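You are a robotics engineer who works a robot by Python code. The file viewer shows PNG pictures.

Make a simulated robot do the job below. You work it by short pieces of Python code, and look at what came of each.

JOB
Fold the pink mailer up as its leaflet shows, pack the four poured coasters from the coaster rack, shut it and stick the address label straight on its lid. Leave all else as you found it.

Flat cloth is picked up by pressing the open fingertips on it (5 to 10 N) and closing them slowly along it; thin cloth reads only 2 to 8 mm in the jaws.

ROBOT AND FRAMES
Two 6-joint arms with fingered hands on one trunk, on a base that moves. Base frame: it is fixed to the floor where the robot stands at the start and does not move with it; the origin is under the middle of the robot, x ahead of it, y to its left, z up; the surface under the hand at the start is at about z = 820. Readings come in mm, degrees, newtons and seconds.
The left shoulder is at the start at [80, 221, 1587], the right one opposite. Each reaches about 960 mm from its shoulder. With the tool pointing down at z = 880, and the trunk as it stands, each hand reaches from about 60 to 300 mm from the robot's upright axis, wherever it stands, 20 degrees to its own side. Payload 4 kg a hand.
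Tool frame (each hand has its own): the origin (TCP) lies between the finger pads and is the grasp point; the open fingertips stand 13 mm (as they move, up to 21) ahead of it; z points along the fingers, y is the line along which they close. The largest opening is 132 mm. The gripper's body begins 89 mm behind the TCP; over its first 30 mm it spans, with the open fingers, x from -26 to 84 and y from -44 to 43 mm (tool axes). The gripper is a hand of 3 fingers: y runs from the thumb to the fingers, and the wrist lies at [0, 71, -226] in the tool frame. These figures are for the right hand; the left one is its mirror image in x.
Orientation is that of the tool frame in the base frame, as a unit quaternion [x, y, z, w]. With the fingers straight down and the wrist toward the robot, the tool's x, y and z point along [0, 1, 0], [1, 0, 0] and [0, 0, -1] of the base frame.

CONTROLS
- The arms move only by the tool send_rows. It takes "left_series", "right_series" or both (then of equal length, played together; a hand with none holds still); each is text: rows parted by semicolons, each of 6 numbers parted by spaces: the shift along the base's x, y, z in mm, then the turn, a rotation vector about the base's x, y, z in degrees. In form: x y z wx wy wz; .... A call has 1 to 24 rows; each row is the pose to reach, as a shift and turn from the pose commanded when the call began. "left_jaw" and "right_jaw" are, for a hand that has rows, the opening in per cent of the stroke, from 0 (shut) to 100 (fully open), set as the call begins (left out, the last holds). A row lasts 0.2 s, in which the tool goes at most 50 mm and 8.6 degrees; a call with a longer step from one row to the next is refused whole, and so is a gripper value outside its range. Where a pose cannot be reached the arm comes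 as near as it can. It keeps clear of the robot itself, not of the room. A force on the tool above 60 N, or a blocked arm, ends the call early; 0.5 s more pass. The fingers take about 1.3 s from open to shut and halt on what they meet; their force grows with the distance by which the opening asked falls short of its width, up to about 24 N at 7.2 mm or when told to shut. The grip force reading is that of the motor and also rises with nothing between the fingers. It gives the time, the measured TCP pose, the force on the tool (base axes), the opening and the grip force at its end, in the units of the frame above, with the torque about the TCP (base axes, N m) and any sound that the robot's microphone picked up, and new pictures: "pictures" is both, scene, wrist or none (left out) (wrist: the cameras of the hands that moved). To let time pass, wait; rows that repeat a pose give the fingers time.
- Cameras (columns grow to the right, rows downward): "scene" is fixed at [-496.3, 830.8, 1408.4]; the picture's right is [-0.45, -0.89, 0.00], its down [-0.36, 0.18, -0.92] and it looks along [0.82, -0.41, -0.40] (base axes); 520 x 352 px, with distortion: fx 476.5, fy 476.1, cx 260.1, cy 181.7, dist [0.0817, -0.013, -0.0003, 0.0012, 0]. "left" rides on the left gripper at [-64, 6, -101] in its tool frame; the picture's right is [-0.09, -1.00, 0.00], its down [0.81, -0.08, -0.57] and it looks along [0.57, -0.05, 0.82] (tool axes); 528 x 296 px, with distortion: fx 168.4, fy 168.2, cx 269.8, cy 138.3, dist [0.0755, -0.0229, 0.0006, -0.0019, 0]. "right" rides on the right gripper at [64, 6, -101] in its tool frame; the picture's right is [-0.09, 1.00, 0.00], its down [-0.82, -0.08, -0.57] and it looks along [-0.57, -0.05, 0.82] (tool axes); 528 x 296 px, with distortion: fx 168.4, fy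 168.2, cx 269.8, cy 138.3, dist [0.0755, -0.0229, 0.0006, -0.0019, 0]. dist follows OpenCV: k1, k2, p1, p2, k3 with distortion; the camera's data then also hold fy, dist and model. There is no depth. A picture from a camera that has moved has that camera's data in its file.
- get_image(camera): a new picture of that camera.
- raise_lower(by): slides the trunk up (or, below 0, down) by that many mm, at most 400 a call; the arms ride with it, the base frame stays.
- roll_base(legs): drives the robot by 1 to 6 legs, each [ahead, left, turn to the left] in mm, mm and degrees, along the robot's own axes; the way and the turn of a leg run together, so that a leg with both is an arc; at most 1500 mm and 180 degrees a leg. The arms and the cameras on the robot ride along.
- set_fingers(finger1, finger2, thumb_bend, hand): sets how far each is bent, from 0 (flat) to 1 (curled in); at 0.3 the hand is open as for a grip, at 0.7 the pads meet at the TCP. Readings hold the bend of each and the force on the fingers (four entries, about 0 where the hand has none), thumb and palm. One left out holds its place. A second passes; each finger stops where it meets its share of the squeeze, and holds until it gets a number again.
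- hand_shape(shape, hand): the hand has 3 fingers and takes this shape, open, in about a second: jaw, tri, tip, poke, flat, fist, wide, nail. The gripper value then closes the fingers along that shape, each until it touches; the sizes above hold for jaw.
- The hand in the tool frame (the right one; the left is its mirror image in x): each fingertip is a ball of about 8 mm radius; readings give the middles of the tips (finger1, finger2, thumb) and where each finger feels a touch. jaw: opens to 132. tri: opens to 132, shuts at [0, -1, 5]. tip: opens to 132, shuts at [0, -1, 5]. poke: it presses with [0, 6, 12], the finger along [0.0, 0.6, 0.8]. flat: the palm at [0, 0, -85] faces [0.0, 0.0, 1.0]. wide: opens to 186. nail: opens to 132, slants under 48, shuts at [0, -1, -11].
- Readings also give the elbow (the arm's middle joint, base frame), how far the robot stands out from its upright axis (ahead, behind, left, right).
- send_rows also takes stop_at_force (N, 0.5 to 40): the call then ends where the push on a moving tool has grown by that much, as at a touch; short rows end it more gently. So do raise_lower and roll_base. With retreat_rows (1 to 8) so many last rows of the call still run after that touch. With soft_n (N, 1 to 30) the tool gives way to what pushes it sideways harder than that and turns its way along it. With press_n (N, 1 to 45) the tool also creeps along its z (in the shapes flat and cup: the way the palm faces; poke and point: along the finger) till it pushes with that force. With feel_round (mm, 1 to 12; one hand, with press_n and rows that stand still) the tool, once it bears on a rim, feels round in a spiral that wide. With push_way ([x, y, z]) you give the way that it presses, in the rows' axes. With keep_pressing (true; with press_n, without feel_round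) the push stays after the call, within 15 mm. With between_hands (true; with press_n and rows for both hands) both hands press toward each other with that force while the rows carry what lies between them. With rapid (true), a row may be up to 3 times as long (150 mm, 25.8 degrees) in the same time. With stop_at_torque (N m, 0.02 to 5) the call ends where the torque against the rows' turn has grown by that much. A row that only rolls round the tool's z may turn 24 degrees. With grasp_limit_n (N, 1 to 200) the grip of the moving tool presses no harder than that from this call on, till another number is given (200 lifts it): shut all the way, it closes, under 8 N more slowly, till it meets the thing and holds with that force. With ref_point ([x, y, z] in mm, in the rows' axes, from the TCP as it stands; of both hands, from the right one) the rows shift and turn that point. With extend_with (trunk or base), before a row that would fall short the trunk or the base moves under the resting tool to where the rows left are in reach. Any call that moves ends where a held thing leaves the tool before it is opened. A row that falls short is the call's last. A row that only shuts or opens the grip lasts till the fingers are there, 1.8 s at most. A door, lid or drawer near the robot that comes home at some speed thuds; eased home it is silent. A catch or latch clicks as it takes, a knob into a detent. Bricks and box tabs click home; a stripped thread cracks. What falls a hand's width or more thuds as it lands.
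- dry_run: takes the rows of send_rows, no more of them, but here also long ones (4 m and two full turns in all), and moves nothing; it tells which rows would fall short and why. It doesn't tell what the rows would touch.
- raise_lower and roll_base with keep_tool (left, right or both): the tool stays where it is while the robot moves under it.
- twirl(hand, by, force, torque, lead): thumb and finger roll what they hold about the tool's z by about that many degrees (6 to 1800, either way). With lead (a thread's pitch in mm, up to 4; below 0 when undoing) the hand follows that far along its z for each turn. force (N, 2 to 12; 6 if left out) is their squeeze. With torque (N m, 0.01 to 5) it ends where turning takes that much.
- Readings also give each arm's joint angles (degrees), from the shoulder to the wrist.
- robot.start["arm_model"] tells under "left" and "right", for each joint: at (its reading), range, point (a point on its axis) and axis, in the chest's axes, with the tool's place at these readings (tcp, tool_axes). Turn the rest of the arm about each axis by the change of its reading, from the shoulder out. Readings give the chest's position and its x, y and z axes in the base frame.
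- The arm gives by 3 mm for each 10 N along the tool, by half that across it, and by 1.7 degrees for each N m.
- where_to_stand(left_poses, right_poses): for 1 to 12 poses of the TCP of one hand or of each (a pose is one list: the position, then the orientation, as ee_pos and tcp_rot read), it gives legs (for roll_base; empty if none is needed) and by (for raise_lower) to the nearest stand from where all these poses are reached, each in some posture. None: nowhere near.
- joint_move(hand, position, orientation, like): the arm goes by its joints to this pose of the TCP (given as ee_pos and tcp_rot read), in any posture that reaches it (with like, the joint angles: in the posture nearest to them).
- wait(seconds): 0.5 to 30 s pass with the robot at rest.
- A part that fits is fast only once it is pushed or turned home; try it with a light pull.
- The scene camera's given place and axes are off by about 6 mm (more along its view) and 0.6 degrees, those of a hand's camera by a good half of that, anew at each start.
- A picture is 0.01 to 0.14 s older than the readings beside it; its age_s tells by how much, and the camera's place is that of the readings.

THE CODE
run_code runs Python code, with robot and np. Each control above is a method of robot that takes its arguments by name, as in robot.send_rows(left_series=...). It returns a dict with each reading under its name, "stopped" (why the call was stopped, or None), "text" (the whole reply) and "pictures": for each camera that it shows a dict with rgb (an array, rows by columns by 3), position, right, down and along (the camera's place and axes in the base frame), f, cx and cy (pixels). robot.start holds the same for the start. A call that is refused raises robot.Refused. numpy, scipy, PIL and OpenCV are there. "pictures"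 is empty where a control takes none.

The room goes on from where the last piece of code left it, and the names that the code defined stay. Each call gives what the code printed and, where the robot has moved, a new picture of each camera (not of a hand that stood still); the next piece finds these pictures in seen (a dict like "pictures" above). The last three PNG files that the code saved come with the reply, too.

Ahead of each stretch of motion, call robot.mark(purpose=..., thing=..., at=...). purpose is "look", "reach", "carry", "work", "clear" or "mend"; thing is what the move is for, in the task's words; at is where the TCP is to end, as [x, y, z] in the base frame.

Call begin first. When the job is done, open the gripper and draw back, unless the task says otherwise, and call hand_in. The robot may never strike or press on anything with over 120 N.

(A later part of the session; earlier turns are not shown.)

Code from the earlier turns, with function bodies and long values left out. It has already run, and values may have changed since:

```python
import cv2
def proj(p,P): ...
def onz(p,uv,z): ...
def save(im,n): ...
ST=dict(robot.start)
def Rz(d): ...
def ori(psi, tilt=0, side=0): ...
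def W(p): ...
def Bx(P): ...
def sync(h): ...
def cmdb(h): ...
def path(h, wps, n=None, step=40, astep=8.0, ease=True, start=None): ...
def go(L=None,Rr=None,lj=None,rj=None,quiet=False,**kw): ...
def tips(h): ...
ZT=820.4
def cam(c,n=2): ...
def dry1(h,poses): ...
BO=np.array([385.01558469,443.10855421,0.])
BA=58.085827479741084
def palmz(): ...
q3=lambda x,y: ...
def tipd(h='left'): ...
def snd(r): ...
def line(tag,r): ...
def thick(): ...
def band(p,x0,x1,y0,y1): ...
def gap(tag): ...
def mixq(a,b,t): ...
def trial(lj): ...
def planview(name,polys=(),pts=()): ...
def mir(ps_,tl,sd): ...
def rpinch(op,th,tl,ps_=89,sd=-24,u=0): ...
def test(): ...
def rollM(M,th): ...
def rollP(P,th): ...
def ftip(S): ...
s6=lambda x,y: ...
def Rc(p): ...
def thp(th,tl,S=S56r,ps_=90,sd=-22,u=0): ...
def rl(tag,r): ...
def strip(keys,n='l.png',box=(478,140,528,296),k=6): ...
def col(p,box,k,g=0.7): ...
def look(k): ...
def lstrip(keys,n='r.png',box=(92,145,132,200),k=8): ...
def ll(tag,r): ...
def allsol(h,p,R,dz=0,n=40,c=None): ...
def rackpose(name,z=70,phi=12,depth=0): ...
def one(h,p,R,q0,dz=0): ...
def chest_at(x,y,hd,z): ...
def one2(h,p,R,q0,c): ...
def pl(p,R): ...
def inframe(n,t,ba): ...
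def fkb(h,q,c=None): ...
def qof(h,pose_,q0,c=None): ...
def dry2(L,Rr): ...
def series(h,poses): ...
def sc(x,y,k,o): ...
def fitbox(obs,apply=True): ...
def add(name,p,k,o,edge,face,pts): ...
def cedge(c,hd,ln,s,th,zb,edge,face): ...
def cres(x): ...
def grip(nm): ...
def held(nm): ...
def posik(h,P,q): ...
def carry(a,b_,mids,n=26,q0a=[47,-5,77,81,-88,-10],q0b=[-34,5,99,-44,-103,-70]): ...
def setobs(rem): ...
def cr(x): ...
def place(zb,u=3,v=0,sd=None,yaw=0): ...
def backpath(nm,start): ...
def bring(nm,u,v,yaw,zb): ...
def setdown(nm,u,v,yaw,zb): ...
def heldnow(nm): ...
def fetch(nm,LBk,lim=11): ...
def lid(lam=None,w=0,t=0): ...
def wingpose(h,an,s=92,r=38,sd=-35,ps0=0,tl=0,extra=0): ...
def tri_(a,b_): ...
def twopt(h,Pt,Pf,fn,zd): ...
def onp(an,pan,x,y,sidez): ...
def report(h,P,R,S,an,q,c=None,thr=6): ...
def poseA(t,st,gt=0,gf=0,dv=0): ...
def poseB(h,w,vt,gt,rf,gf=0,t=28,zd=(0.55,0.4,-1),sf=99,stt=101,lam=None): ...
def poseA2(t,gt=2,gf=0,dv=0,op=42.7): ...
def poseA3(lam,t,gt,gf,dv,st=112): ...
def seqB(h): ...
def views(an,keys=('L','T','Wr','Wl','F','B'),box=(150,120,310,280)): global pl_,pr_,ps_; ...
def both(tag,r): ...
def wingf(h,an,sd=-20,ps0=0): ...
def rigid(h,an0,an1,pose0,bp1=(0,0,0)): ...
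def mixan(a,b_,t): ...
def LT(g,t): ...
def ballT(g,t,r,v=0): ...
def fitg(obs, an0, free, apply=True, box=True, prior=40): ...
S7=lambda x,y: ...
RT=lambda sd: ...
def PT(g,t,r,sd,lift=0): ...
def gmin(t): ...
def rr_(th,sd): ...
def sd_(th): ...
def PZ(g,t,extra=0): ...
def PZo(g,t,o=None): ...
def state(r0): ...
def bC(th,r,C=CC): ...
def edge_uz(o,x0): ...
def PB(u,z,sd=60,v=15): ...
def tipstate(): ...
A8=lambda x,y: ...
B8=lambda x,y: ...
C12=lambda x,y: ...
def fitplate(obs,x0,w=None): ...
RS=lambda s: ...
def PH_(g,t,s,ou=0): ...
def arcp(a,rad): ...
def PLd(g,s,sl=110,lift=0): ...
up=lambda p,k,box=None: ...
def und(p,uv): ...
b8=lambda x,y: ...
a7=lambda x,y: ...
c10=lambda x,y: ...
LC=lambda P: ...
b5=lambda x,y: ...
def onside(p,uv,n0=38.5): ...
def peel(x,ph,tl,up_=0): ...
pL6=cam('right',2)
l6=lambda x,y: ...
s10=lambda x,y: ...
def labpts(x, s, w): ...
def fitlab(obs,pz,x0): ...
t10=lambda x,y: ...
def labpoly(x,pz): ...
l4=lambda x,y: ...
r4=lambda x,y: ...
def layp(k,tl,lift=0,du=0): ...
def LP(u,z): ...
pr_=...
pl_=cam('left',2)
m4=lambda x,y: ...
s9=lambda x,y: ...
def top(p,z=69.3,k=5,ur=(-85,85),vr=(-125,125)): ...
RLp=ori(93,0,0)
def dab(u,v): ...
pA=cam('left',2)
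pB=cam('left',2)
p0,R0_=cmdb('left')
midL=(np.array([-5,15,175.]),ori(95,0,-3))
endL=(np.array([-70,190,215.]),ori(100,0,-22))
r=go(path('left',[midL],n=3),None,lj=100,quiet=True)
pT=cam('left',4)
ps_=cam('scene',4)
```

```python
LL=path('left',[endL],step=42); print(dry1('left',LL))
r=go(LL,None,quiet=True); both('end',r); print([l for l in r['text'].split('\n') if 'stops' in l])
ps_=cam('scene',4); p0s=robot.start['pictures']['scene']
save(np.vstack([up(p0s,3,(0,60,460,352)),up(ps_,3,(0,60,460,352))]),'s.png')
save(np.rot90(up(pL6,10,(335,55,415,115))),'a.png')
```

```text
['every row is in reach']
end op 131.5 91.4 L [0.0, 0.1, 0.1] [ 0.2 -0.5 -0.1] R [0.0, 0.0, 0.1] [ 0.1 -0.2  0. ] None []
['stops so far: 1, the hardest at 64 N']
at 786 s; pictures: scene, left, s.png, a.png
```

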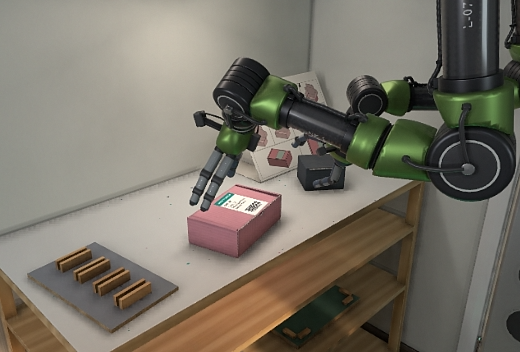

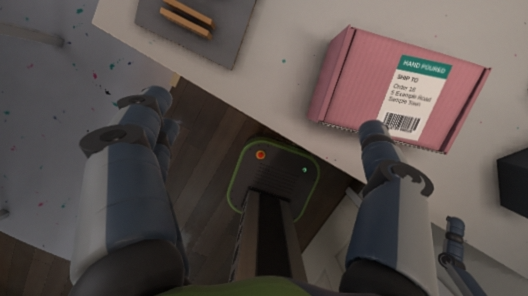

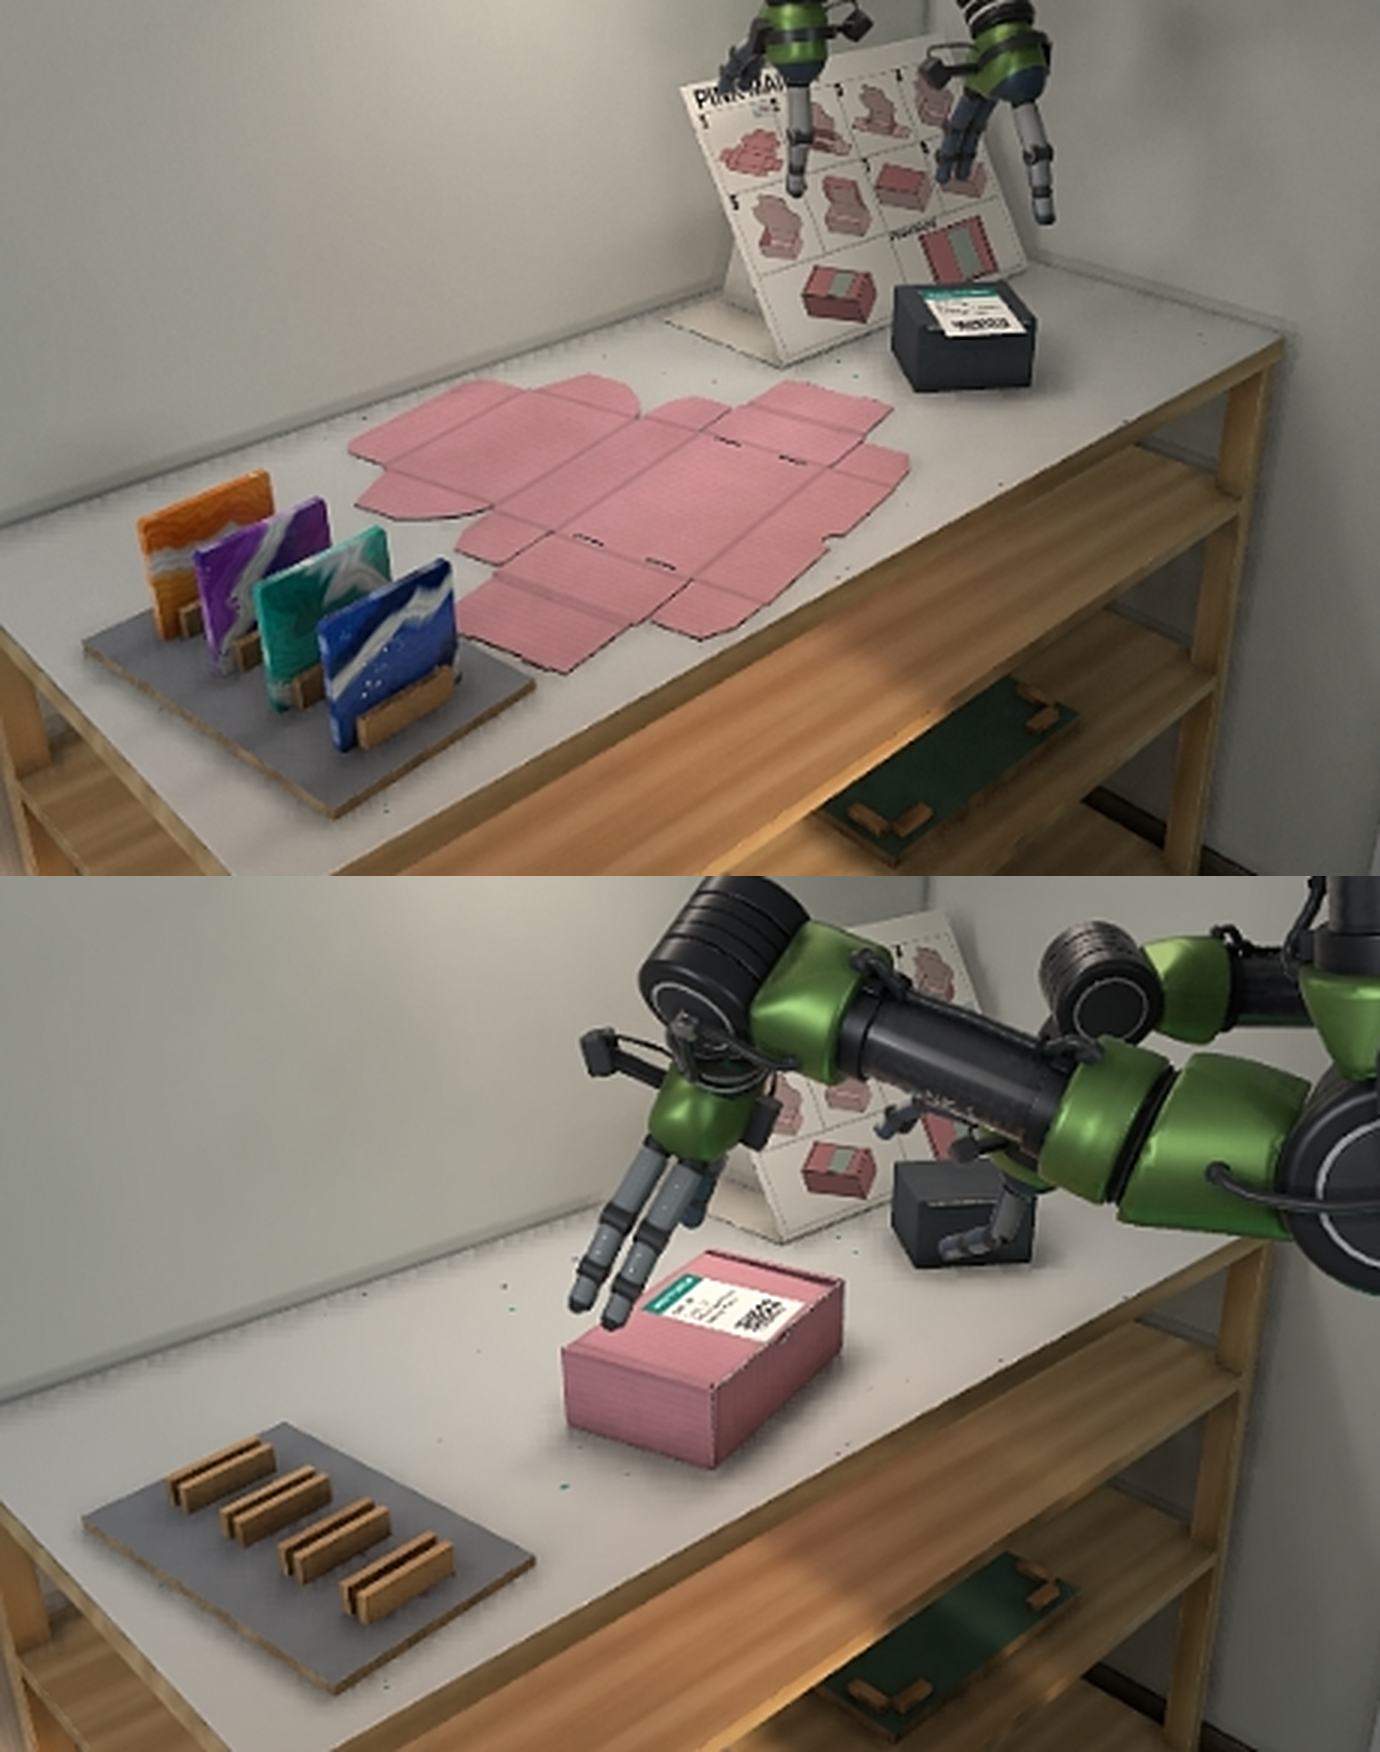

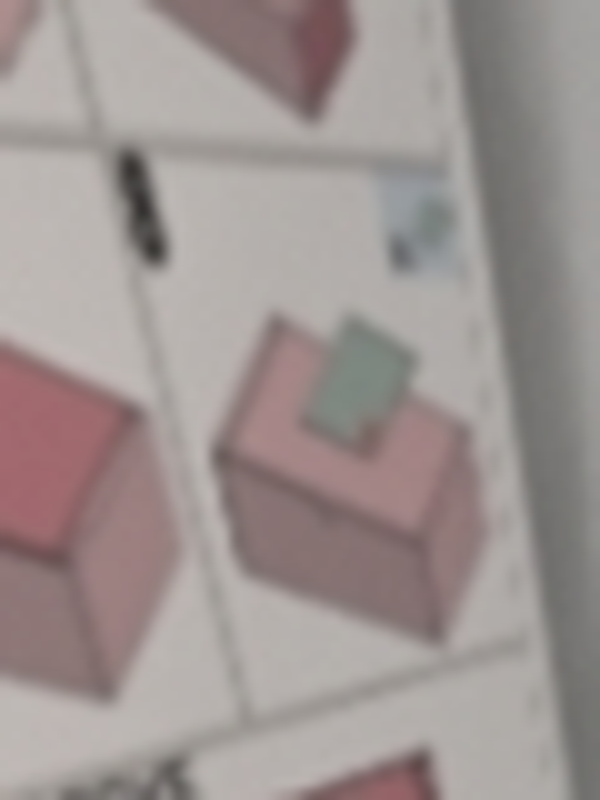

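Request:
hand_in()

```text
Handed in.
```

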